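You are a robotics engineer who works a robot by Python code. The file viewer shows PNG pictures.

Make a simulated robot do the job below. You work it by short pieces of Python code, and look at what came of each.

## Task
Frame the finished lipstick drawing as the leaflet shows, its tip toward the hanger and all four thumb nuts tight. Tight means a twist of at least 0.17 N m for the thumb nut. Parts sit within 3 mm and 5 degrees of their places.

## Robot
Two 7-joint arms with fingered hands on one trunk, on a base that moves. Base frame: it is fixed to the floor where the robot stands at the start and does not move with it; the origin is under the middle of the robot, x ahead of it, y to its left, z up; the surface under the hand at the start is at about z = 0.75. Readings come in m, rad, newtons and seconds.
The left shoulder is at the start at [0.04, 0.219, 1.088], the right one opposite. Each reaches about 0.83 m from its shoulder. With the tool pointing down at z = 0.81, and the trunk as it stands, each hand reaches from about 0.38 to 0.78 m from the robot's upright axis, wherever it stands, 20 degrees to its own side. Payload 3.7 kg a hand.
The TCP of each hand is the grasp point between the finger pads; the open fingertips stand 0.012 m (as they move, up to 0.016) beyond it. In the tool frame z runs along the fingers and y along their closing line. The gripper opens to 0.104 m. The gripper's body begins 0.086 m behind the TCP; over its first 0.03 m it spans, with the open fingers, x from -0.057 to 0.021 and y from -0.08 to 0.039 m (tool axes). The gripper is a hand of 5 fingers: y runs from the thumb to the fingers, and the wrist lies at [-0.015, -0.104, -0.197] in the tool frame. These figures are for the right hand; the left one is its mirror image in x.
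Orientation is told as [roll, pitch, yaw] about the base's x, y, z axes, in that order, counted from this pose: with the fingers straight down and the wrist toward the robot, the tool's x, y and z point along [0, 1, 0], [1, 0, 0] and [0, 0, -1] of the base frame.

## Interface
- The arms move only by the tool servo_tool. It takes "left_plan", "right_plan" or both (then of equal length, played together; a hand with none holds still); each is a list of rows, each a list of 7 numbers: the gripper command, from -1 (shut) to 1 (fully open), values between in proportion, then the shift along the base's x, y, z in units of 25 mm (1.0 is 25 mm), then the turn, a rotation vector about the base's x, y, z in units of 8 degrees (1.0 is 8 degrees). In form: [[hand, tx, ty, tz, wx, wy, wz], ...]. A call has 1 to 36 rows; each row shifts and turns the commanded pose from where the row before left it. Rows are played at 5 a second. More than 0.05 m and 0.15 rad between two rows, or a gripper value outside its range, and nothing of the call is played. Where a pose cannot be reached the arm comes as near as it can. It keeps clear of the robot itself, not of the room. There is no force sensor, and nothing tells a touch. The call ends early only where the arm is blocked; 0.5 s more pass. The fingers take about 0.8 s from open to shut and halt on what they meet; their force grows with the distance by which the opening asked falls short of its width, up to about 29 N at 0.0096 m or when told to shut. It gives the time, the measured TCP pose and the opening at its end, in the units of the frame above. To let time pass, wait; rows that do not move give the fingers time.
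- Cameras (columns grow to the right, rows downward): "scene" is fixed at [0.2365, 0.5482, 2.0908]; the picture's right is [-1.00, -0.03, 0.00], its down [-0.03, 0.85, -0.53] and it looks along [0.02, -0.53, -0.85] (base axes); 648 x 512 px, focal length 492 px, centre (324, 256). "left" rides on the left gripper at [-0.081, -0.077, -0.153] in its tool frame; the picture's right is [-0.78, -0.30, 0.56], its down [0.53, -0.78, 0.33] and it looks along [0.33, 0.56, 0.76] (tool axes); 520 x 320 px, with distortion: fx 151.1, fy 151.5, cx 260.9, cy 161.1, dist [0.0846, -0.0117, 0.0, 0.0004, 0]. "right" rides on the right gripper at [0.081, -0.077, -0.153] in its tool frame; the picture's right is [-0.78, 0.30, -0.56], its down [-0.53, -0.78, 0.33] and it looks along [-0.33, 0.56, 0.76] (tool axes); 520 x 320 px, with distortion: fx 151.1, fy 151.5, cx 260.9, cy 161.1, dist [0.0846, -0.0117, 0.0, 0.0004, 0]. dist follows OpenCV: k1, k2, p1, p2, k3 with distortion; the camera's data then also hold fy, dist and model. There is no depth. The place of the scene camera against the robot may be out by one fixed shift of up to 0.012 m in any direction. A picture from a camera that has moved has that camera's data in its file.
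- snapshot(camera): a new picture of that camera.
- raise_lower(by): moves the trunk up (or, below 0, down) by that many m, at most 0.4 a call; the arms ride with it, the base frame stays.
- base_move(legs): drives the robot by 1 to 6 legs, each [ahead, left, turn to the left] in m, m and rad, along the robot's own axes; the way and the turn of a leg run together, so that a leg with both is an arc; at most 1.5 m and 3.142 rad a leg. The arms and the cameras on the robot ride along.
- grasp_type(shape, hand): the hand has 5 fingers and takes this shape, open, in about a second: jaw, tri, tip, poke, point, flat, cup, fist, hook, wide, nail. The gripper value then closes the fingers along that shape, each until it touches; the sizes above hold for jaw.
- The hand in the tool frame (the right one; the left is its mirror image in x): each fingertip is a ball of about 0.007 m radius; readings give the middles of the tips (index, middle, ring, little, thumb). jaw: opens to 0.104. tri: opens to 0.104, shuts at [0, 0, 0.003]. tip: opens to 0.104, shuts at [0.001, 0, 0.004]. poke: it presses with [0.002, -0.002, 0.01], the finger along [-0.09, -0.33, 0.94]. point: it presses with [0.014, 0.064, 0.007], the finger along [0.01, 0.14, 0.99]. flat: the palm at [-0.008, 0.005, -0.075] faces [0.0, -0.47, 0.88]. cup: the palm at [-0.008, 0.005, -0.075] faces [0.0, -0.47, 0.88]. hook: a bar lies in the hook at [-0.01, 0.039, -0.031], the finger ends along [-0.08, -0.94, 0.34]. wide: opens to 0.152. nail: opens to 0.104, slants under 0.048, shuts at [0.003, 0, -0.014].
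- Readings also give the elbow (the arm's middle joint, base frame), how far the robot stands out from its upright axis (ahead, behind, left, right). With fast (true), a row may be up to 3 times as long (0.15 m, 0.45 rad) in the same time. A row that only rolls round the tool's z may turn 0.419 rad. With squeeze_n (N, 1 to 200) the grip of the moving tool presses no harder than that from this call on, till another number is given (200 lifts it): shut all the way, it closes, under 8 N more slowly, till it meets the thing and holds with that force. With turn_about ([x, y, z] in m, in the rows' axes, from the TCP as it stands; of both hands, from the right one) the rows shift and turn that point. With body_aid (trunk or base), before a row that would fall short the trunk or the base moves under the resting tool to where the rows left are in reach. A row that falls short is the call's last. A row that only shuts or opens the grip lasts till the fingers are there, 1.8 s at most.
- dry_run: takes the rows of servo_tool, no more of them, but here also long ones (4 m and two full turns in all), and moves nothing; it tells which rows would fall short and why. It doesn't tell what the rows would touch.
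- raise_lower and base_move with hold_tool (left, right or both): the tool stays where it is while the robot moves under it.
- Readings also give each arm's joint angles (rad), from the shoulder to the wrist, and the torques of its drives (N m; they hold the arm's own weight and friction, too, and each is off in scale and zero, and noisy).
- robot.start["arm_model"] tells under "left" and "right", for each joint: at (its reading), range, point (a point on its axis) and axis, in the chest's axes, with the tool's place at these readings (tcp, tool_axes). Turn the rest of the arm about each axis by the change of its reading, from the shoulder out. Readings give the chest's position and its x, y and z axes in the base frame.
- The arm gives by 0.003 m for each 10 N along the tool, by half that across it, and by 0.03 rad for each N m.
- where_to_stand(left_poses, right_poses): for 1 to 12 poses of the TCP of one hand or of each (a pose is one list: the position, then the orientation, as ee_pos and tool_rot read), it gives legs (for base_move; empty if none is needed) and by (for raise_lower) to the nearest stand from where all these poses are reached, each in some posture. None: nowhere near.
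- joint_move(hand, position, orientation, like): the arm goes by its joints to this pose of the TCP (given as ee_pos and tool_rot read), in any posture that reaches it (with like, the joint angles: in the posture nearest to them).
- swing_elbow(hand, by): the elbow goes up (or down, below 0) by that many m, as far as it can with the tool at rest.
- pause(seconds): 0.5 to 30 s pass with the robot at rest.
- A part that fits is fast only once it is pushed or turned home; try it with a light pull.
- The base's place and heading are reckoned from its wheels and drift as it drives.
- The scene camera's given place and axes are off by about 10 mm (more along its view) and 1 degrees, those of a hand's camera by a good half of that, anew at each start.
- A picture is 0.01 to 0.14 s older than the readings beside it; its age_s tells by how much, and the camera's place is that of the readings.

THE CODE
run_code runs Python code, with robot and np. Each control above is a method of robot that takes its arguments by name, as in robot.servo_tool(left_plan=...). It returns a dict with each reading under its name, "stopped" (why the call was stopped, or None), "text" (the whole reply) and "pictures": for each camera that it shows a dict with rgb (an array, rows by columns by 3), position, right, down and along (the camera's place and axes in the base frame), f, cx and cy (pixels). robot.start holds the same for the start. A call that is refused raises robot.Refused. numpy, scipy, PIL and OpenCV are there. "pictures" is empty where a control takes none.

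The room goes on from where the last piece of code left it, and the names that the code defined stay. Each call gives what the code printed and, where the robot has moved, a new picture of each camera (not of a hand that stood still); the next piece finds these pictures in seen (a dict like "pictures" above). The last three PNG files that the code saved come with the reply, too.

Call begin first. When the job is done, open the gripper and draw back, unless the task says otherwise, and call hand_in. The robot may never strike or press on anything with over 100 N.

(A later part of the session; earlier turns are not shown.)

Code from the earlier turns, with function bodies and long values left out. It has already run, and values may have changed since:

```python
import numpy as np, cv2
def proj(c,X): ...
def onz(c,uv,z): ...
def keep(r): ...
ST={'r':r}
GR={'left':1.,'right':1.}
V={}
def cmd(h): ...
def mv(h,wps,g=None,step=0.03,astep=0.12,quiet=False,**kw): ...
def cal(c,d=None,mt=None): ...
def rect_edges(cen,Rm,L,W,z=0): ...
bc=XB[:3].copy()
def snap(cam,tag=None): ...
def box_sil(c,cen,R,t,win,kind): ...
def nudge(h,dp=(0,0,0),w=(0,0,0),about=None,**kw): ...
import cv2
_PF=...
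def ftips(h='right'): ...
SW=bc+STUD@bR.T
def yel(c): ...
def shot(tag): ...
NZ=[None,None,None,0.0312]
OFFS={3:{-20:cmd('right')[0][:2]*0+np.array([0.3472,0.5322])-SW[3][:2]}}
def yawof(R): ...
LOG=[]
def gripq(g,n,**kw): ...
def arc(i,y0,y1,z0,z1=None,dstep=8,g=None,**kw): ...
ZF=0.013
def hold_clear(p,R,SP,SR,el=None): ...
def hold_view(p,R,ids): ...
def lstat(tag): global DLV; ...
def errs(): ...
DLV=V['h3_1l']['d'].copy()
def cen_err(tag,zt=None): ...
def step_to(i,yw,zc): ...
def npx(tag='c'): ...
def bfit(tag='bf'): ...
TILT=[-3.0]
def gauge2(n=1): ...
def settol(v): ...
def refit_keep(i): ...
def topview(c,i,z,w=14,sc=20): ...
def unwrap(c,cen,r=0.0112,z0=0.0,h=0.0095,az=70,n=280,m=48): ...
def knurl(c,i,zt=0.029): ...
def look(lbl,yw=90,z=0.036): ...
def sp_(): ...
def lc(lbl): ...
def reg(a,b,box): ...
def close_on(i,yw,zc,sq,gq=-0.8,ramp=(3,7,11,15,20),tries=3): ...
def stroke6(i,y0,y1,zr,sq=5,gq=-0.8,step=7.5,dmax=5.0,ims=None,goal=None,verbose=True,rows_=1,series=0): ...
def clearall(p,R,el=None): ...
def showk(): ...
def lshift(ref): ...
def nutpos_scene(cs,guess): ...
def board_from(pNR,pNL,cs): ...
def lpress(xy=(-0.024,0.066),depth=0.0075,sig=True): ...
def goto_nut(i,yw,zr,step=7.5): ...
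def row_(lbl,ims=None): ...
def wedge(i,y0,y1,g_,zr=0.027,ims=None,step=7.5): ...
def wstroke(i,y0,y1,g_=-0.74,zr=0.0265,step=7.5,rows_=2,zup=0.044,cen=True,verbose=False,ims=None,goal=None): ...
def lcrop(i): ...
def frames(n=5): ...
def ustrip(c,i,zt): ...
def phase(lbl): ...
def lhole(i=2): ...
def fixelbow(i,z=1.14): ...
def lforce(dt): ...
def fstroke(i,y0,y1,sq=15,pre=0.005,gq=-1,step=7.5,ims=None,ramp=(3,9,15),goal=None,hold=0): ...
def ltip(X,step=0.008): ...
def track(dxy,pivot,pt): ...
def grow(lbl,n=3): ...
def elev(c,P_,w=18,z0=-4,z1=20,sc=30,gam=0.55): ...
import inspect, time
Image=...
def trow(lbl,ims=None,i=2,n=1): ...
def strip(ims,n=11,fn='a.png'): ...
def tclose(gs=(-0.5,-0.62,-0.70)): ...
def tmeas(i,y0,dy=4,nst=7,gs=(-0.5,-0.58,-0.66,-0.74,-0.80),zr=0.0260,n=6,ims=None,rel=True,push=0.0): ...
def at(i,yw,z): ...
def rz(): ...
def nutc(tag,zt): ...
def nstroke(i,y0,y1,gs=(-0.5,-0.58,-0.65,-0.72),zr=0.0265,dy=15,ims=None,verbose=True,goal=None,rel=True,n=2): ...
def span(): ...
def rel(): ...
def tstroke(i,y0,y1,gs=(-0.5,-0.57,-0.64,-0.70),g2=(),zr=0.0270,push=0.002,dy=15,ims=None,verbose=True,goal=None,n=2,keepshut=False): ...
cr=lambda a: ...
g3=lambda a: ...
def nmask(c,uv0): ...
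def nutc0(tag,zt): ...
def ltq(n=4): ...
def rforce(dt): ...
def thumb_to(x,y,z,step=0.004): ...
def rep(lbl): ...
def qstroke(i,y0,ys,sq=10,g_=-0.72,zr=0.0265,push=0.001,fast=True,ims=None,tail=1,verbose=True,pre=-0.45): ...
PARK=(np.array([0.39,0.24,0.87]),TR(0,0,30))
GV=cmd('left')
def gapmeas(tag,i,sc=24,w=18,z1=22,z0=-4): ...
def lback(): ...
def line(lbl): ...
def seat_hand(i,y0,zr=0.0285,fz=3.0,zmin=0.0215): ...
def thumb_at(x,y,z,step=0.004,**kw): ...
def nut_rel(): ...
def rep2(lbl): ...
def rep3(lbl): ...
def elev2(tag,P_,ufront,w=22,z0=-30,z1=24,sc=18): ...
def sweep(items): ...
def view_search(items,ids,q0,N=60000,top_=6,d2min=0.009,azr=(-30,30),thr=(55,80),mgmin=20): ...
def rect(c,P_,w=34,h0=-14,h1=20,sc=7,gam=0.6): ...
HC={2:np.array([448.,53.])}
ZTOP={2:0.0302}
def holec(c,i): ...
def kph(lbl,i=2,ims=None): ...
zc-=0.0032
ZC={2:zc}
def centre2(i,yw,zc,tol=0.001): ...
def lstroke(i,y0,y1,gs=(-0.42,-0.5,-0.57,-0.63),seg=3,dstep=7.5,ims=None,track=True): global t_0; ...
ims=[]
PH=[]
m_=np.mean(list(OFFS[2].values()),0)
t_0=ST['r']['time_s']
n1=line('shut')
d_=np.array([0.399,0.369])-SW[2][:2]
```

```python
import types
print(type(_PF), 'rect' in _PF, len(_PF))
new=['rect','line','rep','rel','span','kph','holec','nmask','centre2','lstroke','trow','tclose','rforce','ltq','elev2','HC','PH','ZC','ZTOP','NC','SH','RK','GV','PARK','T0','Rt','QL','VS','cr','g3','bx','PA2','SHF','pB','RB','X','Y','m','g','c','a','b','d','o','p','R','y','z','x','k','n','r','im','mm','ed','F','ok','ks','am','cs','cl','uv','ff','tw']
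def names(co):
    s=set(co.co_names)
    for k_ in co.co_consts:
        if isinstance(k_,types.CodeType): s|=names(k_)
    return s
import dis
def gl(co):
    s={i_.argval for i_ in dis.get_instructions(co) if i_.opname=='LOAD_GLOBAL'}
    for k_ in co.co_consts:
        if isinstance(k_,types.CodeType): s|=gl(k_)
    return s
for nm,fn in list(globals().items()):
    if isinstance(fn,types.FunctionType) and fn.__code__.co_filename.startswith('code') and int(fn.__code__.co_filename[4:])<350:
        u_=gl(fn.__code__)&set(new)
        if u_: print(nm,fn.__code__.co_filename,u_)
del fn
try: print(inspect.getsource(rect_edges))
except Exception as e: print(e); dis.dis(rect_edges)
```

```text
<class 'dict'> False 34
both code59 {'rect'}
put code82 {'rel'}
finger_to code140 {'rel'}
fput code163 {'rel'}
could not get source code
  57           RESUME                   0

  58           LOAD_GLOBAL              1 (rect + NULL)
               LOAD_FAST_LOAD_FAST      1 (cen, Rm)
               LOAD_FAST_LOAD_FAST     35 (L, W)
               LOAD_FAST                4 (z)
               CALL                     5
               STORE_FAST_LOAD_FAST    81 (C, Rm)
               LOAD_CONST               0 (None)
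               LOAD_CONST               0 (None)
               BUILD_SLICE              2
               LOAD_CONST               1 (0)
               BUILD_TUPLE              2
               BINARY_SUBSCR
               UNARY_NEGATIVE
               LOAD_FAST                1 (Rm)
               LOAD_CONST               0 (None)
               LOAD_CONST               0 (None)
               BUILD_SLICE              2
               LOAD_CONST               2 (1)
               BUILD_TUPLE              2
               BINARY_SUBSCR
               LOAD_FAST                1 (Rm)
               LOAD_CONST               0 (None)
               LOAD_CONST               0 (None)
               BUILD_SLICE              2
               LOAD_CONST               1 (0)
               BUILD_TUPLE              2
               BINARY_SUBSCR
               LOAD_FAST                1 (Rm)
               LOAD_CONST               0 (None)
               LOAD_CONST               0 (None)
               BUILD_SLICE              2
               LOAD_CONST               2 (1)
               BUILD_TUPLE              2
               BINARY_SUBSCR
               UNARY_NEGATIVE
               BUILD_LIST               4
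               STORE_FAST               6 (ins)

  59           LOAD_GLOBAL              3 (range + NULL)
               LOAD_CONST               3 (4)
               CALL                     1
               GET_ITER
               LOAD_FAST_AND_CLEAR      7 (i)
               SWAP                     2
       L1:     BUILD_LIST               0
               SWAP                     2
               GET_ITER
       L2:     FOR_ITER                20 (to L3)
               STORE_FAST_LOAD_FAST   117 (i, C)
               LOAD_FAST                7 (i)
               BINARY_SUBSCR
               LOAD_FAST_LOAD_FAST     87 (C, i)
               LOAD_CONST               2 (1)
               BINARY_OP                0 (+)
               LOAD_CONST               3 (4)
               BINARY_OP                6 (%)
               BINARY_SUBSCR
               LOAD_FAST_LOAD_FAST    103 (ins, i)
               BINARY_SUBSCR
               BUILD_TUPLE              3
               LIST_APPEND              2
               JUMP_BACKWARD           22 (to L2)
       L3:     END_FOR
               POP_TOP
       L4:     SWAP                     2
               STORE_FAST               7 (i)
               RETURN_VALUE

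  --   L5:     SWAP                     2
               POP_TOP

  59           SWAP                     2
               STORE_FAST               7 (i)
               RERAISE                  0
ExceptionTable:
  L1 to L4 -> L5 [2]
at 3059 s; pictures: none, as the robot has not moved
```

```python
rview=rect
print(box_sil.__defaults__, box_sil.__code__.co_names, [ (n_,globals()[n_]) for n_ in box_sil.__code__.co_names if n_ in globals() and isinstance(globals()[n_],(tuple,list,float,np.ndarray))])
def rect(cen,Rm,L,W,z): return np.array([np.asarray(cen)+Rm@[a_*L/2,b_*W/2,z] for a_,b_ in ((1,1),(1,-1),(-1,-1),(-1,1))])
def kph(lbl,i=2,ims=None):
    snap('left','w'); V['w']['d']=DLV.copy(); c=cal('w')
    g=np.asarray(c['rgb']).astype(np.float32); Y=yel(c); uv0=proj(c,SW[i]+[0,0,0.024])[0]; yy,xx=np.mgrid[:320,:520]
    m=(Y>0.2)&(g[...,1]>1.6*g[...,2])&(g[...,1]>0.68*g[...,0])&(g[...,0]>0.95*g[...,1])&(np.hypot(xx-uv0[0],yy-uv0[1])<75); m=cv2.morphologyEx(cv2.morphologyEx(m.astype(np.uint8),cv2.MORPH_CLOSE,np.ones((9,9))),cv2.MORPH_OPEN,np.ones((7,7)))
    n_,lab,st,ce=cv2.connectedComponentsWithStats(m); k=1+st[1:,4].argmax(); inner=cv2.erode((lab==k).astype(np.uint8),np.ones((7,7)))>0
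    gg=cv2.GaussianBlur(g[...,:2].mean(2),(0,0),1.2); dk=(cv2.medianBlur(gg.astype(np.uint8),15).astype(np.float32)-gg)*inner; j=np.unravel_index(dk.argmax(),dk.shape); HC[i]=np.array([j[1],j[0]],float)
    uv=holec(c,i); cen=np.ravel(onz(c,[uv],bc[2]+ZTOP[i]))[:3]
    u=unwrap(c,cen,az=80,n=480,m=40); v=u.mean(2); v=(v-cv2.GaussianBlur(v,(0,0),sigmaX=20,sigmaY=0.1)); pr=v[12:28].mean(0); a=np.linspace(-80,80,480); out=[]
    for lo,hi in ((-60,-20),(-20,20),(20,60)): m=(a>=lo)&(a<hi); z=(pr[m]*np.exp(-2j*np.pi*a[m]/20)).mean(); out.append('%5.1f(%.1f)'%(-np.angle(z)/2/np.pi*20,abs(z)))
    print('   %-7s phase'%lbl,' '.join(out),'hole',np.round(uv,1),'cen',np.round((cen-SW[i])[:2]*1000,1))
    PH.append(np.hstack([np.clip(u*1.5,0,255),np.repeat(np.clip(128+v*14,0,255)[...,None],3,2)]).astype(np.uint8))
    if ims is not None: ims.append(rview(c,cen-[0,0,0.005]))
    return pr
d0=DLV.copy(); lstat('a'); print(np.round(d0,4),np.round(DLV,4)); kph('now')
```

```text
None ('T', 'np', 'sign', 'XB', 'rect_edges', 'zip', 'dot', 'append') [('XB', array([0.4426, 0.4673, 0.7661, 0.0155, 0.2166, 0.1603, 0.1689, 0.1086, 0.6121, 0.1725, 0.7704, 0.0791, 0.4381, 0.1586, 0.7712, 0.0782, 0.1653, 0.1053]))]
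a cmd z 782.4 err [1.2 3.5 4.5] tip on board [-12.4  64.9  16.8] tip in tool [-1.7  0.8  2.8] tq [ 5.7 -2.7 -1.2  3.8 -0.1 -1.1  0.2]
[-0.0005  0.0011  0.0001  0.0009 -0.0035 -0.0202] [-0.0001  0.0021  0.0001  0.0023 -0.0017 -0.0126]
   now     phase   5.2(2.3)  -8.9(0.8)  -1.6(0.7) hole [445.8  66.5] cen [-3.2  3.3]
at 3059 s; pictures: a.png
```

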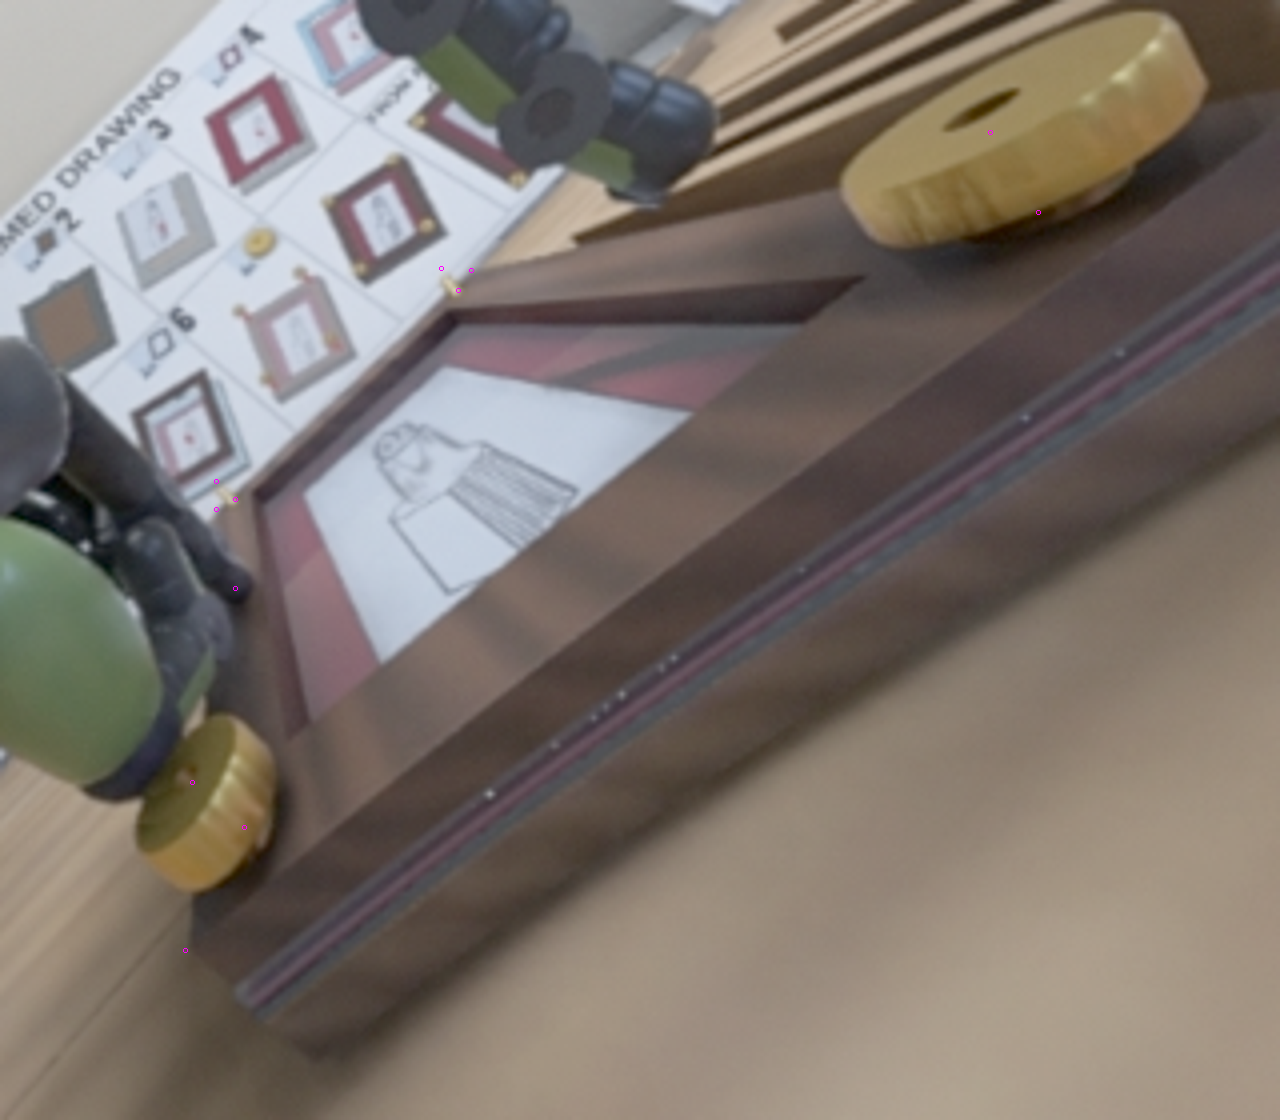

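```python
nudge('left',(0,0,0.018),step=0.004)
TILT[0]=-1.0; ZC[2]=0.0245
mv('right',[at(2,52.5,0.045)],step=0.006,quiet=True); arc(2,52.5,67.5,0.045); centre2(2,67.5,0.045,0.002); mv('right',[at(2,67.5,ZC[2]+0.001)],step=0.005,quiet=True); centre2(2,67.5,ZC[2]+0.001); t_0=ST['r']['time_s']; shot('ref'); line('open')
gripq(-0.42,1); gripq(-0.53,1); n1=line('shut')
d_=np.array([0.398,0.371])-SW[2][:2]; print(d_); done=np.zeros(2)
for k in range(3):
    if abs(n1[0]-1)>4: break
    nudge('right',np.r_[d_/3,0],step=0.004); done+=d_/3; n1=line('moved')
rel(); nudge('right',(0,0,0.025),step=0.006); track(done,np.array([0.515,0.355,bc[2]]),SW[2].copy())
```

```text
open  t 0.0 nut [1.7 0.1] span 50.9 open 37.4 read 26.3 err [2.1 1.8] ye -0.16 Mz 0.01 F [ 0.1 -0.3  0.7] tips [[0.4, 24.8, 2.5], [0.1, -26.1, 2.9]] [-0.0, -0.0]
    shut  t 1.9 nut [1.5 1.7] span 35.9 open 23.7 read 26.2 err [1.8 1.8] ye -0.27 Mz -0.00 F [-0.  -0.9 -1.5] tips [[0.3, 16.4, 2.5], [-0.9, -19.5, 2.9]] [-0.1, 0.0]
[ 0.0118 -0.0272]
    moved t 3.0 nut [9.6 7.9] span 40.7 open 26.4 read 26.2 err [ 1.4 -0.7] ye -0.33 Mz -0.08 F [ 0.2 -3.7  0.3] tips [[0.4, 20.9, 3.5], [0.5, -19.8, 3.1]] [-0.0, -0.2]
   board [491.3 449.3] yaw -9.19 n [30] med 0.18
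   studs moved [[1.9, -2.5], [-5.5, -1.6], [-4.1, 8.8], [3.2, 7.8]]
   board [491.3 449.3] yaw -9.19 n [30] med 0.19
   studs moved [[0.0, -0.0], [0.0, -0.0], [0.0, -0.0], [0.0, -0.0]]
at 3071 s; pictures: scene, right, left
```

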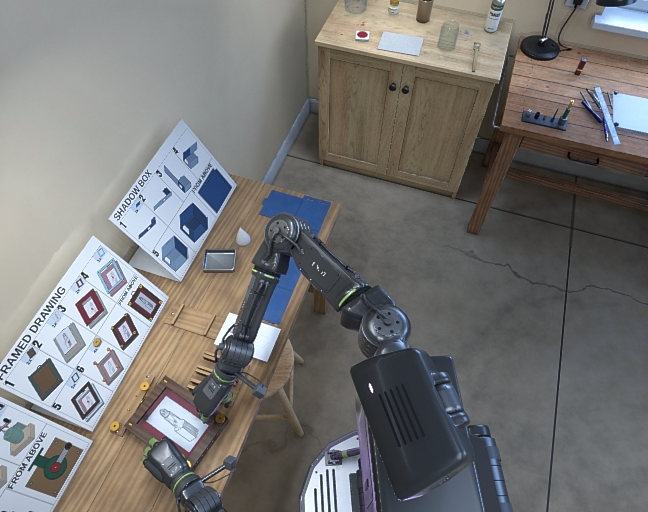

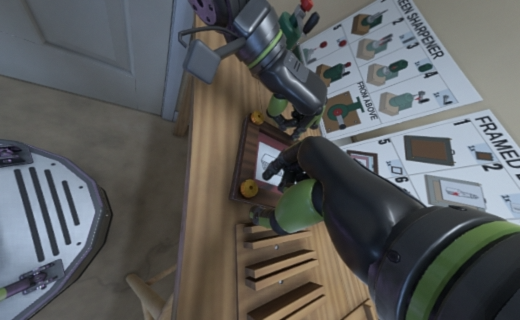

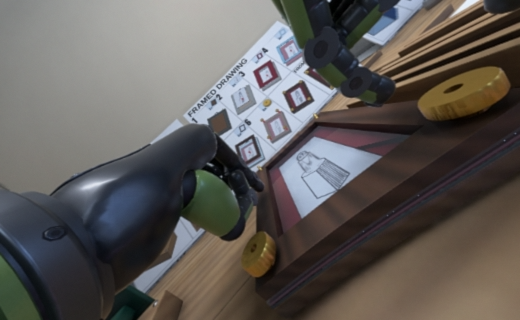

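```python
lpress(xy=(-0.002,0.066),depth=0.0115)
NREF=np.array([-0.0016,0.0008]); TILT[0]=-2.0; ZC[2]=0.0248
def lstroke(i,y0,y1,gs=(-0.42,-0.56,-0.70),seg=3,dstep=7.5,ims=None,track=True,sq=30):
    global t_0
    t_0=ST['r']['time_s']; zc=ZC[i]; yc=yawof(cmd('right')[1])
    if GR['right']<-0.4: rel()
    if rz()>0.036: mv('right',[at(i,yc,0.045)],step=0.006,quiet=True); centre2(i,yc,0.045,0.002)
    mv('right',[at(i,yc,zc+0.004)],step=0.005,quiet=True); arc(i,yc,y0+7.5,zc+0.004); step_to(i,y0,zc); centre2(i,y0,zc); shot('ref'); n0=npx()[0]
    if track: kph('before',i)
    for g_ in gs: gripq(g_,1,squeeze_n=sq)
    n1=line('shut'); why='end'; y=y0
    while y>y1+0.1:
        if np.hypot(*(n1-n0))>4 or rz()>0.030 or ST['r']['stopped']: why='drift'; break
        y2=max(y-seg*dstep,y1); arc(i,y,y2,zc,dstep=dstep+0.1); y=y2; n1=line('y%.0f'%y)
        if track: kph('y%.0f'%y,i,ims)
    if np.hypot(*(n1-n0))>4 or rz()>0.030: why='drift'
    rel(); return why
ims=[]; PH=[]
for k in range(3):
    why=lstroke(2,52.5,7.5,ims=ims); print(why)
    if why!='end': break
strip(ims,3); Image.fromarray(cv2.resize(np.vstack(PH),None,fx=1.5,fy=1.5)).save('/tmp/b.png')
```

```text
l1 cmd z 800.4 err [ 1.5 -0.7 -4. ] tip on board [-10.6  61.9  25.8] tip in tool [-2.5 -0.2  3.2] tq [11.9 -4.3  4.6  7.1 -0.2  1.6  0.2]
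[ 9.1  2.7 -5.8]
l2 cmd z 797.5 err [-0.6  0.8 -3.3] tip on board [-2.8 67.1 23. ] tip in tool [-2.5 -0.2  3.2] tq [12.  -4.6  4.6  7.7 -0.3  1.3  0.2]
l4 cmd z 782.1 err [ 0.3 -0.3  3.4] tip on board [-0.7 65.1 15.6] tip in tool [-2.2  1.3  4.2] tq [ 7.5 -2.3  0.8  2.  -0.2 -1.2  0.1]
   before  phase   7.4(1.6)  -4.6(1.7)   4.8(4.3) hole [478.6  56.4] cen [-1.5  2.9]
    shut  t 7.9 nut [2.6 1. ] span 27.3 open 19.0 read 24.7 err [ 3.5 -1.2] ye -0.35 Mz 0.07 F [ 4.7 -0.3  0.1] tips [[2.2, 14.0, 2.7], [-3.3, -13.3, 2.2]] [-1.8, 1.1]
    y30   t 9.0 nut [2.3 0.9] span 28.0 open 17.5 read 26.6 err [2.6 0.2] ye -0.14 Mz 0.23 F [ 3.5 -3.7 -3.5] tips [[1.1, 15.6, 4.0], [-6.4, -12.4, 1.5]] [-1.1, 0.1]
   y30     phase  -5.5(0.6)  -5.0(0.6)  -1.8(0.3) hole [432.7  53.1] cen [ 26.8 -19.7]
    y8    t 10.1 nut [5.3 1.5] span 27.4 open 15.5 read 27.4 err [1.  0.6] ye -0.09 Mz 0.09 F [ 3.7 -0.6  2.2] tips [[1.1, 15.6, 4.0], [-3.0, -11.8, 2.0]] [-2.8, 1.4]
   y8      phase   7.4(2.1)  -4.3(1.6)   5.0(4.4) hole [478.4  57.3] cen [-1.8  3.3]
drift
at 3088 s; pictures: scene, right, left, a.png, a.png, b.png
```

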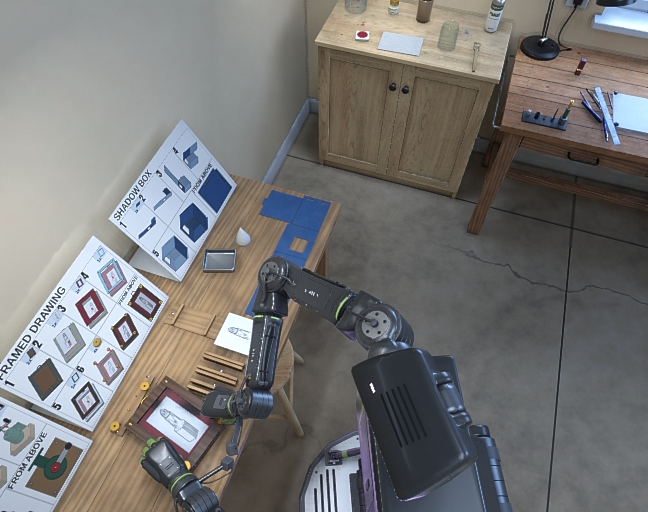

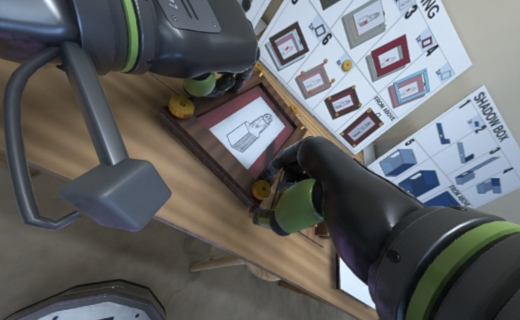

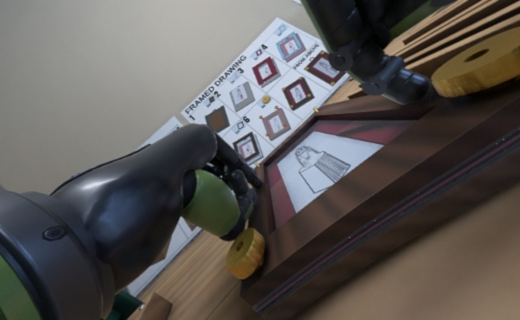

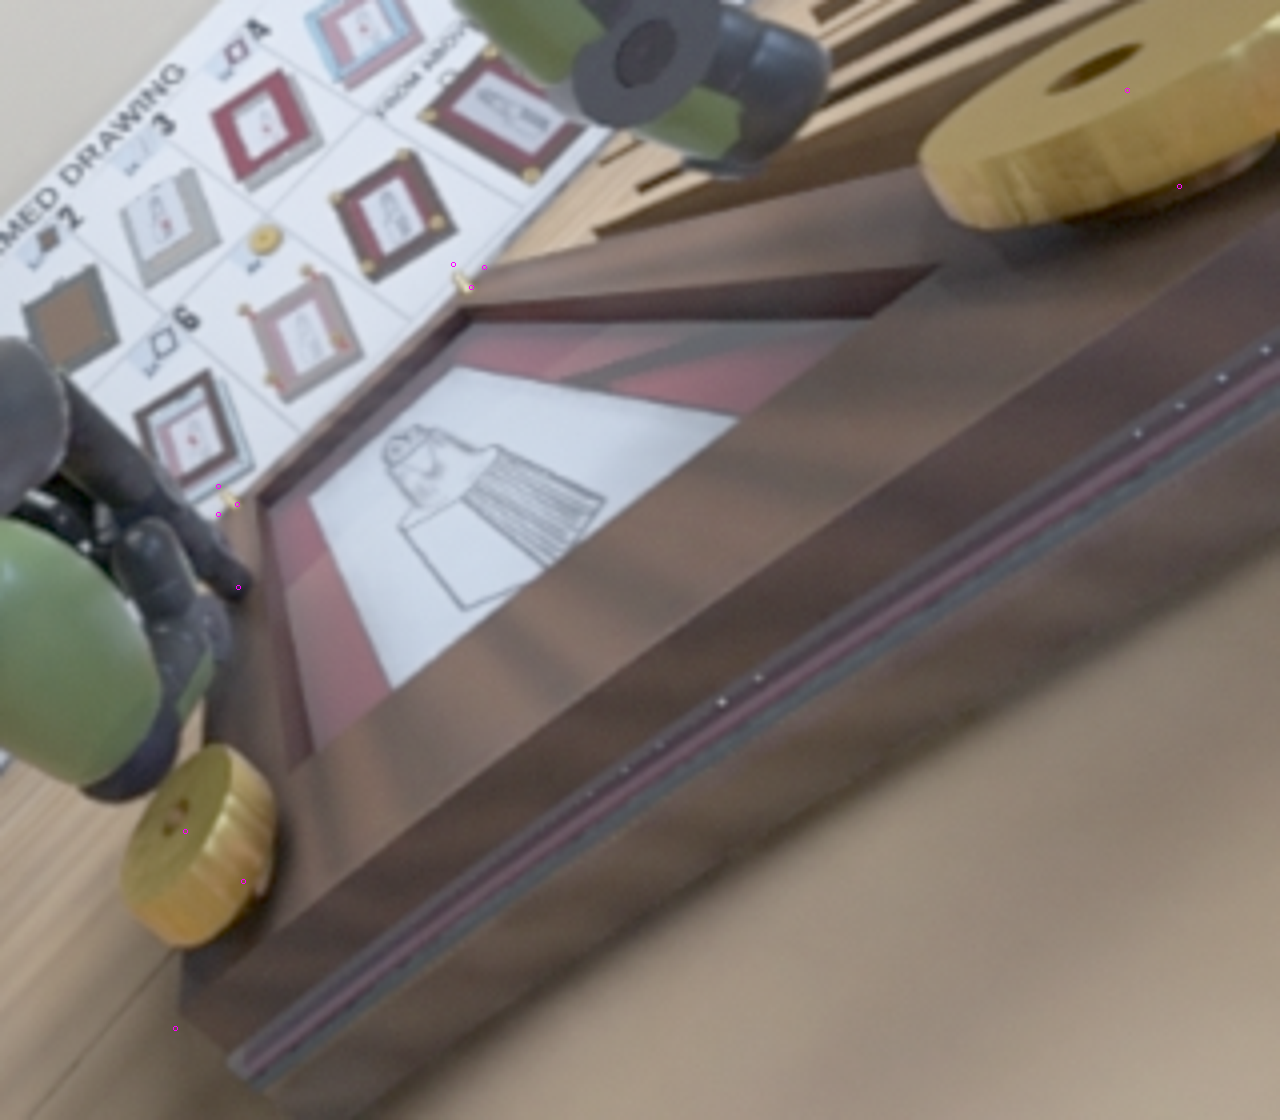

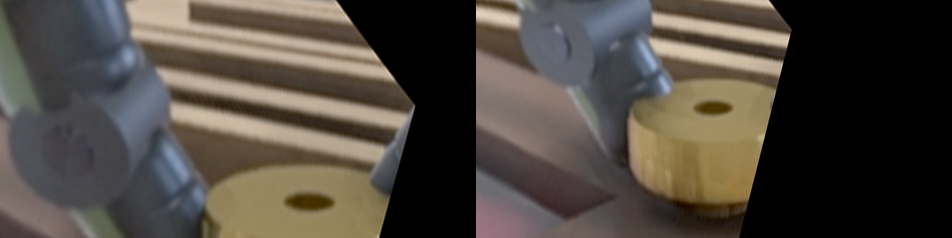

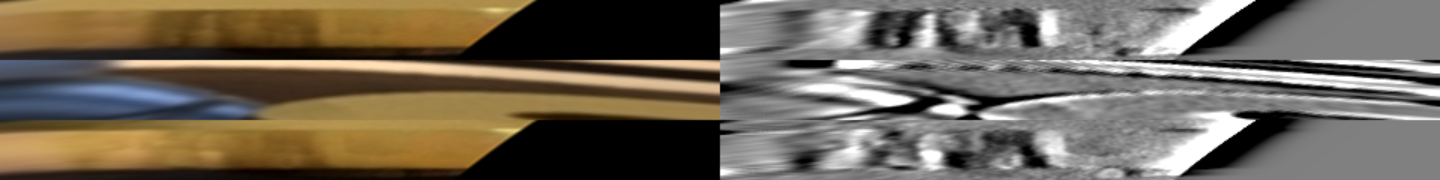

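```python
def hline(lbl,n=3):
    w=gauge2(n); F=ftips()*1000; n1=npx()[0]; ep,ew=errs()
    print('    %-5s t %.1f nut %s span %.1f open %.1f read %.1f ye %.2f Mz %.2f F %s tips %s'%(lbl,ST['r']['time_s']-t_0,np.round(n1,1),F[0,1]-F[4,1],1000*ST['r']['right_opening'],rz()*1000,ew[2],w[5],np.round(w[:3],1),np.round(F[[0,4]],1).tolist()))
    return n1,w[5]
def ready(i,y0):
    zc=ZC[i]; yc=yawof(cmd('right')[1])
    if GR['right']<-0.4: rel()
    if rz()>0.036: mv('right',[at(i,yc,0.045)],step=0.006,quiet=True); centre2(i,yc,0.045,0.002)
    mv('right',[at(i,yc,zc+0.004)],step=0.005,quiet=True); arc(i,yc,y0+7.5,zc+0.004); step_to(i,y0,zc); centre2(i,y0,zc); shot('ref'); return npx()[0]
ZC[2]=0.0255; PH=[]; ims=[]; NREF=np.array([-0.0010,0.0008])
n0=ready(2,30); t_0=ST['r']['time_s']; hline('open',4); kph('before',2,ims)
for g_ in (-0.42,-0.56,-0.70): gripq(g_,1,squeeze_n=30)
n1,_=hline('shut',2); y=30
for k in range(4):
    if np.hypot(*(n1-n0))>5 or rz()>0.030 or ST['r']['stopped']: print('drift'); break
    y-=7.5; step_to(2,y,ZC[2]); n1,mz=hline('y%.0f'%y,3); kph('y%.0f'%y,2,ims)
rel(); hline('open',4); kph('after',2,ims)
strip(ims,3); Image.fromarray(cv2.resize(np.vstack(PH),None,fx=1.5,fy=1.5)).save('/tmp/b.png')
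```

```text
open  t 1.5 nut [0.6 0.6] span 52.7 open 36.6 read 26.0 ye -0.35 Mz -0.03 F [-0.3 -0.5 -0.9] tips [[0.6, 27.1, 3.9], [0.7, -25.6, 2.6]]
   before  phase   5.4(0.3)   8.2(0.2)  -2.6(0.3) hole [442.7  49.1] cen [ 23.  -19.9]
    shut  t 4.7 nut [0.6 1. ] span 31.6 open 19.6 read 26.1 ye -0.12 Mz 0.03 F [0.6 1.7 1.3] tips [[-0.8, 14.9, 3.6], [-0.2, -16.7, 2.8]]
    y22   t 6.4 nut [1.1 1. ] span 32.1 open 19.5 read 27.2 ye -0.08 Mz -0.01 F [-1.5  1.6  0.5] tips [[-0.8, 14.9, 3.6], [1.1, -17.2, 3.0]]
   y22     phase  -1.6(0.3)   0.7(0.1)   3.7(0.2) hole [458.8  42.3] cen [ 16.6 -20.1]
    y15   t 8.1 nut [1.8 2.1] span 26.5 open 19.0 read 26.7 ye -0.31 Mz -0.03 F [0.  0.6 0.2] tips [[1.5, 12.4, 2.9], [0.3, -14.1, 1.8]]
   y15     phase   8.4(1.7)  -6.8(2.9)  -6.6(1.9) hole [487.8  58.4] cen [-3.2  5.6]
    y8    t 9.9 nut [1.6 3.4] span 27.2 open 15.7 read 27.8 ye -0.26 Mz -0.02 F [-1.4 -0.7  0.7] tips [[1.1, 14.2, 4.3], [0.1, -13.0, 2.6]]
   y8      phase  -1.8(1.7)  -5.2(1.0)   1.9(0.2) hole [440.7  57.4] cen [ 18.8 -14.3]
    y0    t 11.6 nut [0.8 2.4] span 28.5 open 15.5 read 27.9 ye -0.04 Mz -0.02 F [-0.6 -1.3  0.2] tips [[1.3, 14.4, 3.6], [-1.9, -14.1, 3.3]]
   y0      phase  -0.8(0.7)   9.4(1.0)   8.6(0.4) hole [474.1  70.7] cen [-5.4 10. ]
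    open  t 15.2 nut [0.4 1.8] span 50.3 open 35.0 read 27.7 ye -0.04 Mz -0.03 F [-0.   0.2  0.3] tips [[-0.1, 24.1, 4.4], [0.6, -26.2, 3.7]]
   after   phase  -5.0(2.2)  -6.0(0.2)  -1.5(0.5) hole [433.3  59.5] cen [ 22.1 -14. ]
at 3106 s; pictures: scene, right, left, a.png, b.png
```

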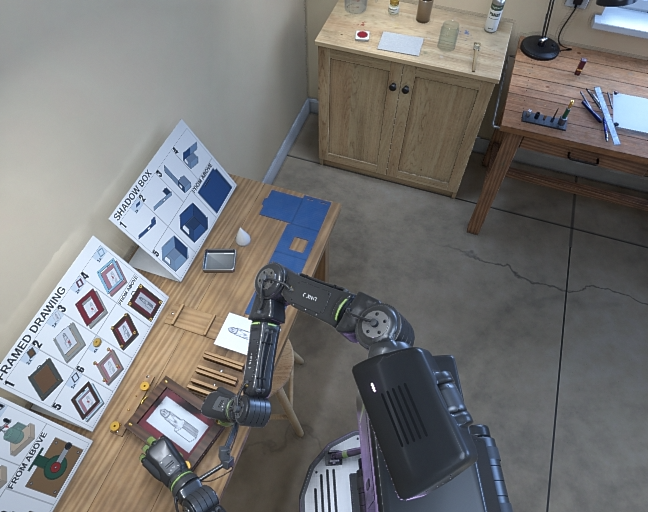

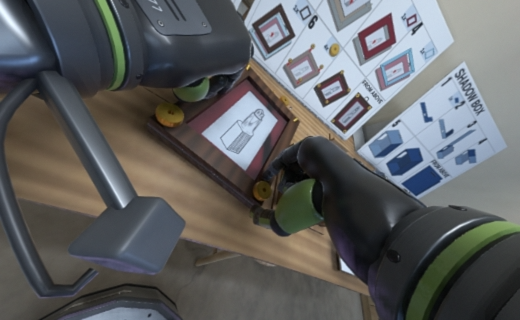

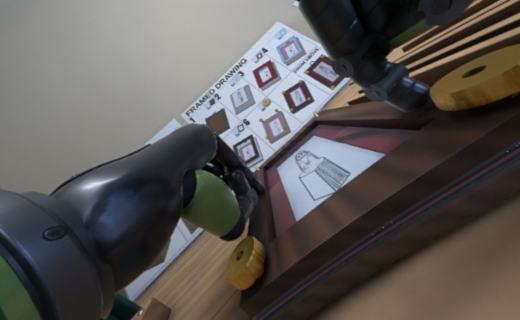

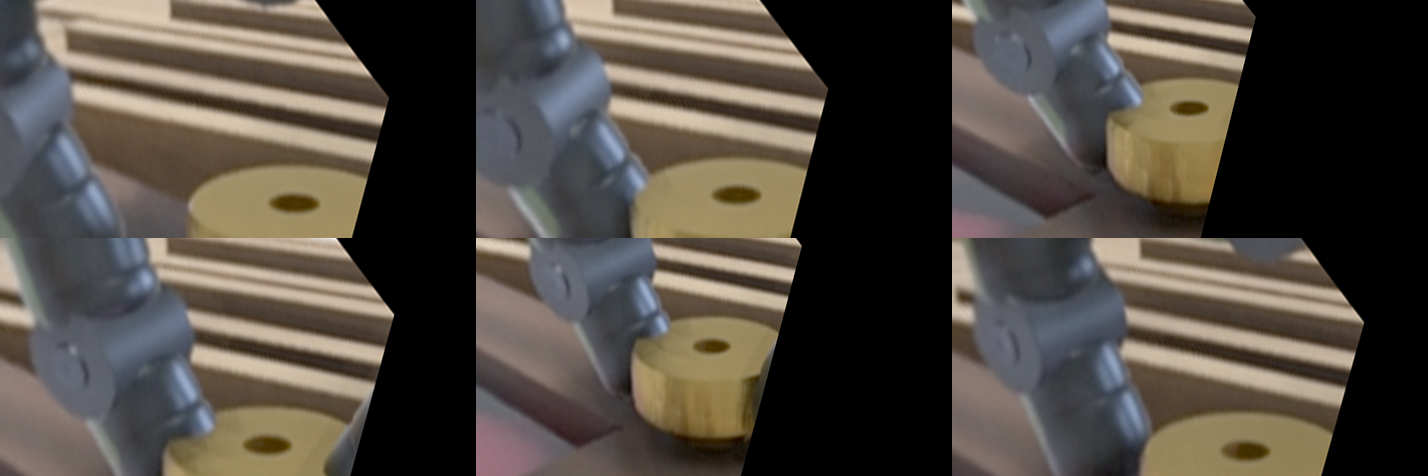

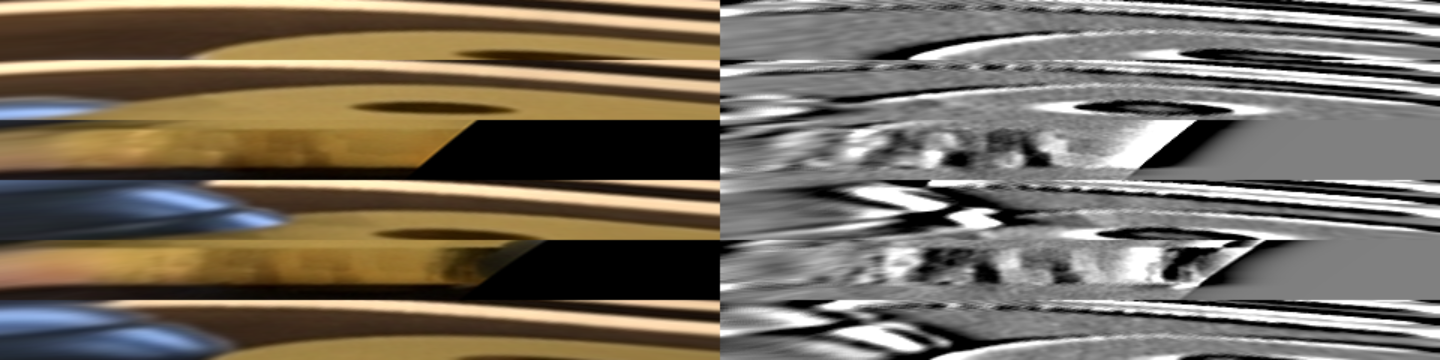

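```python
mv('right',[at(2,0,0.05)],step=0.006,quiet=True); arc(2,0,30,0.06); bfit()
mv('right',[at(2,30,0.10),PARK],step=0.02,astep=0.12,quiet=True,g=-0.3)
nudge('left',(0,0,0.05),step=0.008); PB2=cmd('left')
def side(i,tag,dz=-0.002):
    s_=np.r_[SW[i][:2]-[0.3941,0.3762],0]; p=GV[0]+s_+[0,0,dz]
    if np.linalg.norm(cmd('left')[0]-p)>0.003: mv('left',[(p+[0,0,0.035],GV[1])] if cmd('left')[0][2]>p[2]+0.01 or np.trace(cmd('left')[1].T@GV[1])<2.99 else [(p,GV[1])],step=0.015,astep=0.1,quiet=True); mv('left',[(p,GV[1])],step=0.008,quiet=True)
    snap('left','g'); V['g']['d']=DLV.copy(); V[tag]=dict(V['g']); return gapmeas(tag,i)
mv('left',[(PB2[0]+[0,0,0.04],PB2[1])],step=0.015,quiet=True)
a=side(2,'gNR3'); b=side(3,'gNL3')
Image.fromarray(np.hstack([a,b])).save('/tmp/a.png')
```

```text
board [490.8 450. ] yaw -9.61 n [31] med 0.31
   studs moved [[-0.1, -0.0], [-1.1, 0.1], [-0.8, 1.5], [0.1, 1.4]]
   gNR3 dia 22.92 xc -1.0 top 21.11 under 10.68 frame 4.19 3.92 | under-frame 6.62 top-frame 17.05 | cam h -0.8
   gNL3 dia 22.54 xc 1.2 top 20.12 under 9.64 frame 4.04 3.99 | under-frame 5.62 top-frame 16.10 | cam h -1.5
at 3121 s; pictures: scene, right, left, a.png
```

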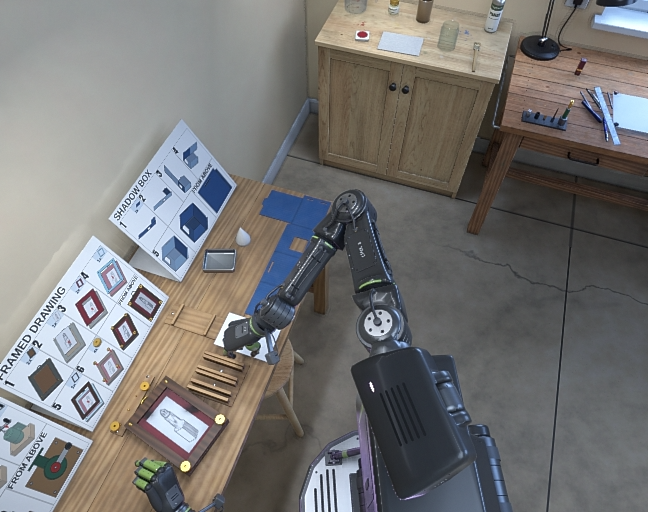

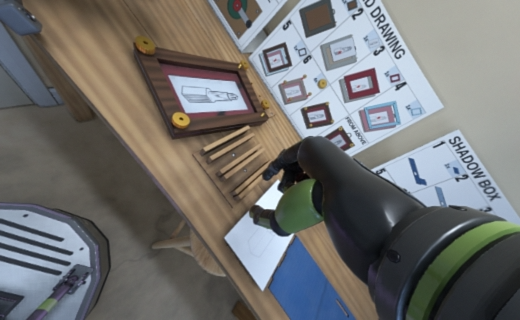

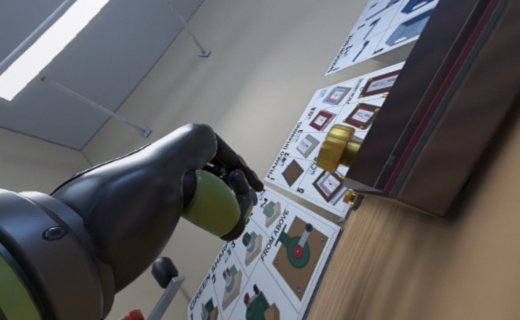

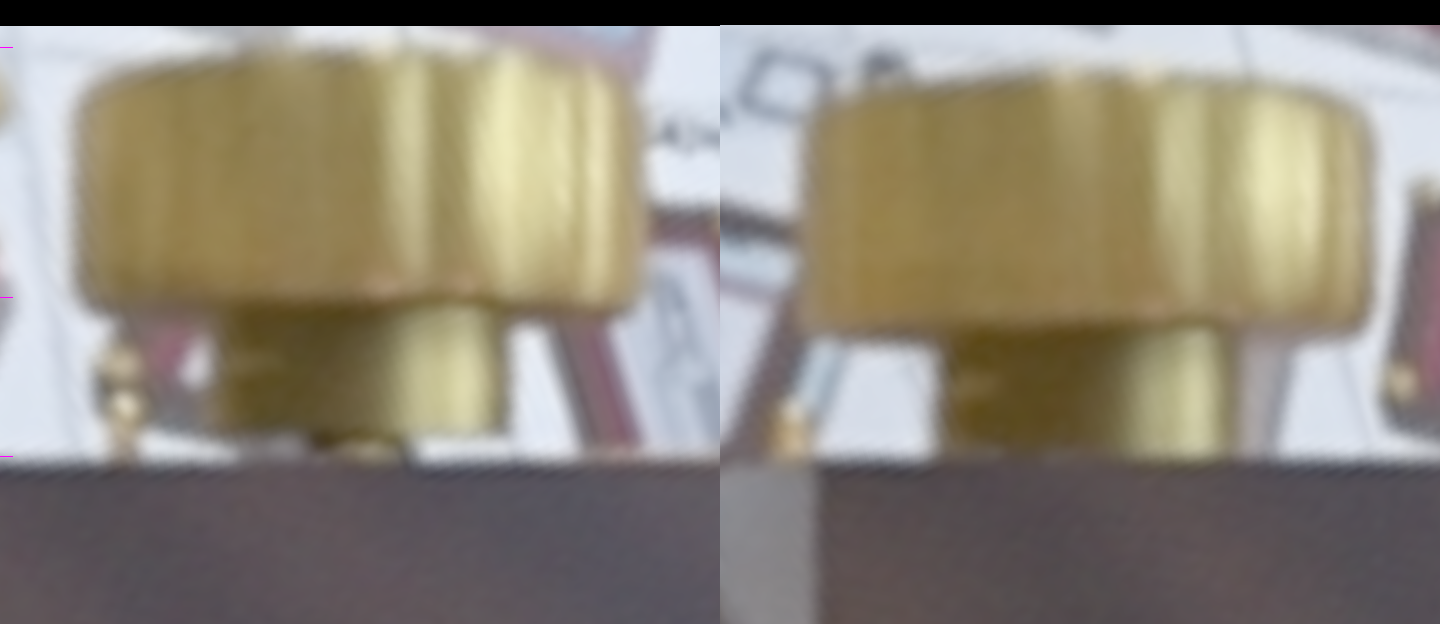

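```python
print([(l[0],round(l[1],2)) for l in LOG])
SP_,SR_=sweep([(2,0,45)]); pv=GV[0]+np.r_[SW[2][:2]-[0.3941,0.3762],0]+[-0.003,0.05,-0.002]; print(hold_clear(pv,GV[1],SP_,SR_),hold_view(pv,GV[1],[2]))
mv('left',[(pv,GV[1])],step=0.012,quiet=True)
def gsnap(lbl,i=2):
    snap('left','g'); V['g']['d']=DLV.copy(); im=elev(cal('g'),SW[i],w=24,z0=-1,z1=29,sc=10); cv2.putText(im,lbl,(45,18),cv2.FONT_HERSHEY_SIMPLEX,0.6,(255,0,0),2); return im
ims=[gsnap('start')]
mv('right',[at(2,30,0.11),at(2,30,0.06)],step=0.02,astep=0.12,quiet=True,g=-0.3); mv('right',[at(2,30,0.046)],step=0.006,quiet=True); centre2(2,30,0.046,0.0015)
gripq(-0.95,2,squeeze_n=30); w0=gauge2(3)[2]
for z in (0.041,0.039,0.037,0.035):
    step_to(2,30,z); w=gauge2(3)[2]-w0; print(z,'read %.1f Fz %.1f'%(rz()*1000,w)); ims.append(gsnap('%.1f N'%w))
    if w>7: break
mv('right',[at(2,30,0.046)],step=0.006,quiet=True); ims.append(gsnap('off')); gripq(-0.3,2); strip(ims,3)
```

```text
[(3, np.float64(0.03)), (3, np.float64(0.03)), (3, np.float64(0.03)), (3, np.float64(0.03)), (3, np.float64(0.03)), (3, np.float64(0.03)), (3, 0.03), (3, np.float64(0.03)), (3, np.float64(0.03)), (3, np.float64(0.03)), (3, np.float64(0.03)), (3, np.float64(0.03)), (3, np.float64(0.03)), (3, np.float64(0.03)), (3, np.float64(0.03)), (2, np.float64(33.1)), (2, np.float64(32.7)), (2, np.float64(32.5)), (2, np.float64(32.2)), (2, np.float64(31.9)), (2, np.float64(31.6)), (2, np.float64(31.4)), (2, np.float64(31.1)), (2, np.float64(30.8)), (2, np.float64(30.6))]
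(np.float64(0.011661097016921338), np.float64(0.00938875445030575)) (np.float64(74.83410773468604), array([2.0749]))
0.041 read 42.5 Fz 0.2
0.039 read 42.0 Fz 3.4
0.037 read 41.2 Fz 6.1
0.035 read 42.8 Fz 10.4
at 3139 s; pictures: scene, right, left, a.png
```

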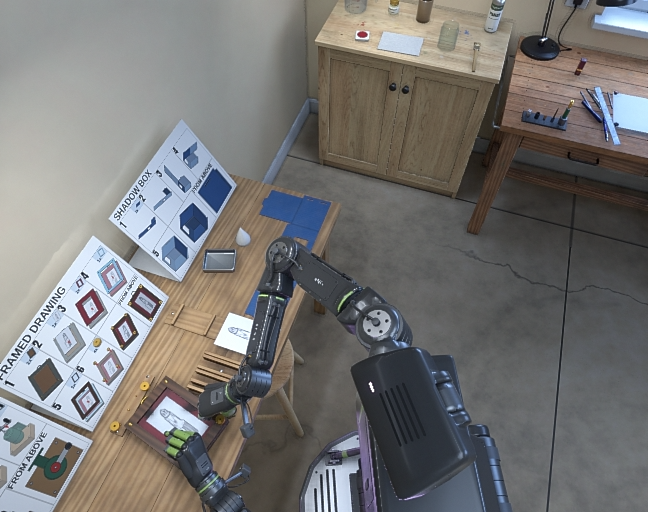

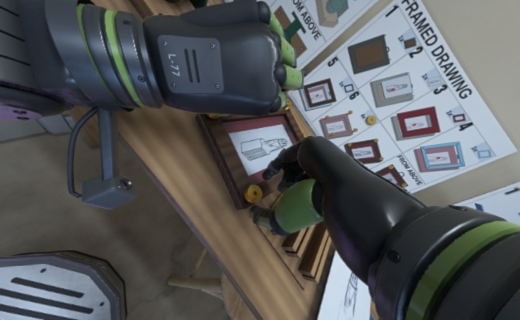

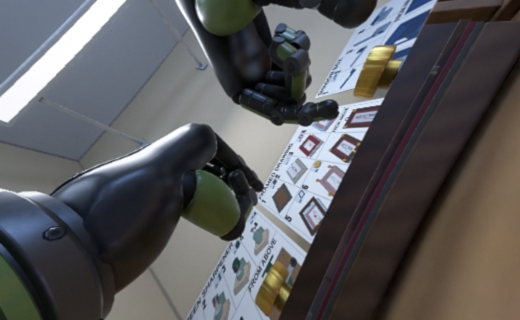

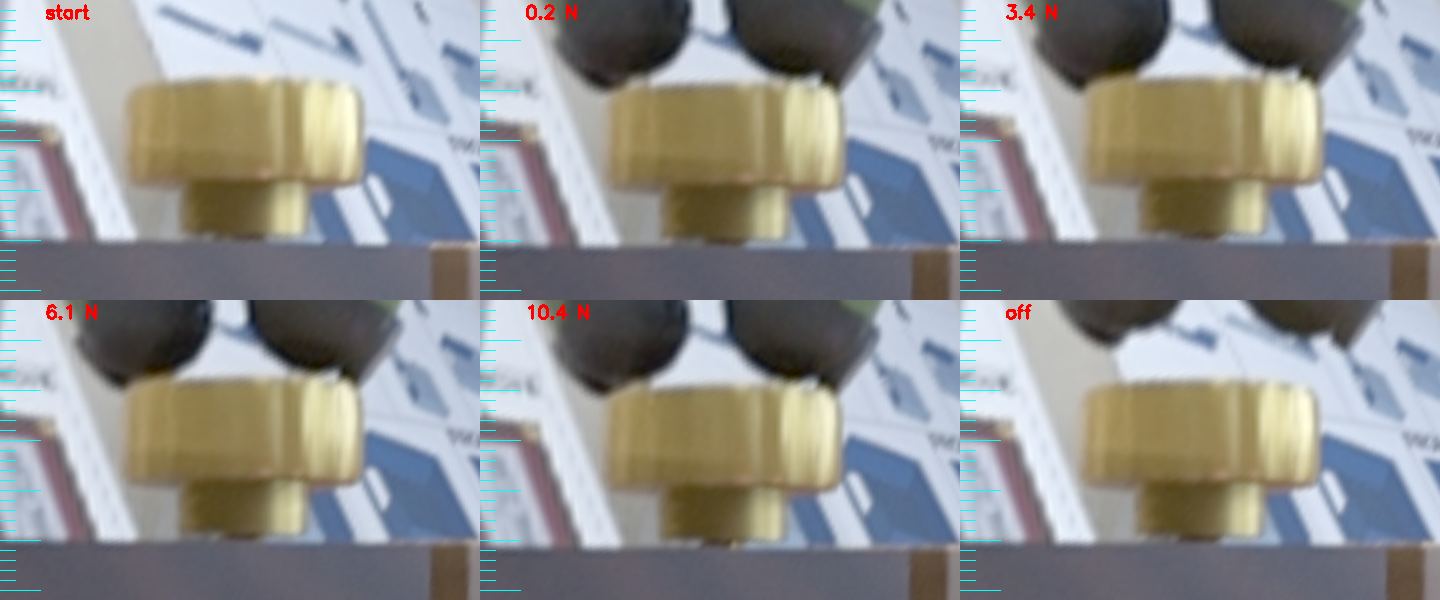

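```python
def gap(lbl,i=2,ims=None,sc=20):
    snap('left','g'); V['g']['d']=DLV.copy(); c=cal('g'); P_=SW[i]; d=P_-c['position']; d0=np.hypot(*d[:2]); s=np.array([d[1],-d[0],0])/d0
    xx,zz=np.meshgrid(np.arange(-20*sc,20*sc)/sc,np.arange(22*sc,-4*sc,-1)/sc); X=np.r_[P_[:2],bc[2]+ZF]+np.outer(xx.ravel(),s)/1000+np.outer(zz.ravel(),[0,0,0.001]); uv=proj(c,X).astype(np.float32)
    im=cv2.remap(np.asarray(c['rgb']).astype(np.float32),uv[:,0].reshape(xx.shape),uv[:,1].reshape(xx.shape),cv2.INTER_CUBIC); zs=zz[:,0]; xs=xx[0]
    m=((im[...,0]-im[...,2])/(im.sum(2)+30)>0.13)&(im[...,1]>1.25*im[...,2])&(im[...,0]>im[...,1]); wid=m.sum(1)/sc; r1=np.where(wid>15.5)[0][-1]; col=m[r1+int(1.2*sc):r1+int(3.2*sc)].mean(0)>0.5; xc=np.median(xs[col])
    def edge(prof,zg,hw=1.0):
        for _ in range(3): k=np.abs(zs-zg)<hw; gq=np.abs(np.gradient(prof))*k; gq=np.maximum(gq-0.3*gq.max(),0); zg=(gq*zs).sum()/gq.sum()
        return zg
    zu=edge(im[:,(xs>xc-4.5)&(xs<xc+0.5),0].mean(1),zs[r1]); zf=[]
    for o in (-8.5,8.5):
        pr=im[:,np.abs(xs-xc-o)<1.5,2].mean(1); k=(zs<zu-4)&(zs>zu-11); zf.append(edge(pr,zs[k][np.argmin(np.gradient(pr)[k])]))
    h=(c['position'][2]-bc[2]-ZF)*1000-np.mean(zf); g_=(zu-np.mean(zf)-h*0.05)*(d0-0.0112)/d0
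    print('   %-6s under-frame %.2f (%.2f %.2f) h %.1f xc %.1f'%(lbl,g_,zu-zf[0],zu-zf[1],h,xc))
    if ims is not None:
        v=elev(c,SW[i],w=24,z0=-1,z1=29,sc=10); cv2.putText(v,'%s %.2f'%(lbl,g_),(45,18),cv2.FONT_HERSHEY_SIMPLEX,0.6,(255,0,0),2); ims.append(v)
    return g_
ims=[]; ZC[2]=0.0262; NREF=np.array([-0.0005,0.0008])
gap('start',2,ims); n0=ready(2,45); t_0=ST['r']['time_s']; gap('ready',2,ims)
for g_ in (-0.42,-0.56,-0.68): gripq(g_,1,squeeze_n=30)
n1=line('shut'); gap('shut',2,ims)
if np.hypot(*(n1-n0))<4:
    arc(2,45,0,ZC[2],dstep=7.6); line('end'); gap('end',2,ims)
gripq(-0.5,1); gap('-0.5',2,ims); gripq(-0.3,1); gap('open',2,ims); strip(ims,3)
```

```text
start  under-frame 5.79 (6.17 6.41) h -2.3 xc -0.7
   ready  under-frame 5.87 (6.26 6.49) h -2.4 xc -0.1
    shut  t 2.7 nut [-0.3  1.6] span 29.9 open 20.6 read 25.7 err [1.2 3.1] ye -0.40 Mz -0.07 F [-0.9 -1.4 -2.6] tips [[1.3, 13.4, 2.7], [0.1, -16.5, 2.1]] [-0.2, 0.2]
   shut   under-frame 5.75 (6.13 6.35) h -2.4 xc -0.2
    end   t 4.4 nut [0.5 1.8] span 33.4 open 21.0 read 26.6 err [2.  2.5] ye -0.27 Mz 0.08 F [-3.2 -2.4 -1.6] tips [[0.7, 15.7, 3.2], [0.7, -17.7, 2.3]] [0.2, -1.2]
   end    under-frame 5.43 (5.48 6.24) h -2.8 xc -0.4
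   -0.5   under-frame 5.69 (6.07 6.28) h -2.3 xc -0.6
   open   under-frame 5.65 (6.05 6.23) h -2.3 xc -0.5
at 3149 s; pictures: scene, right, a.png
```

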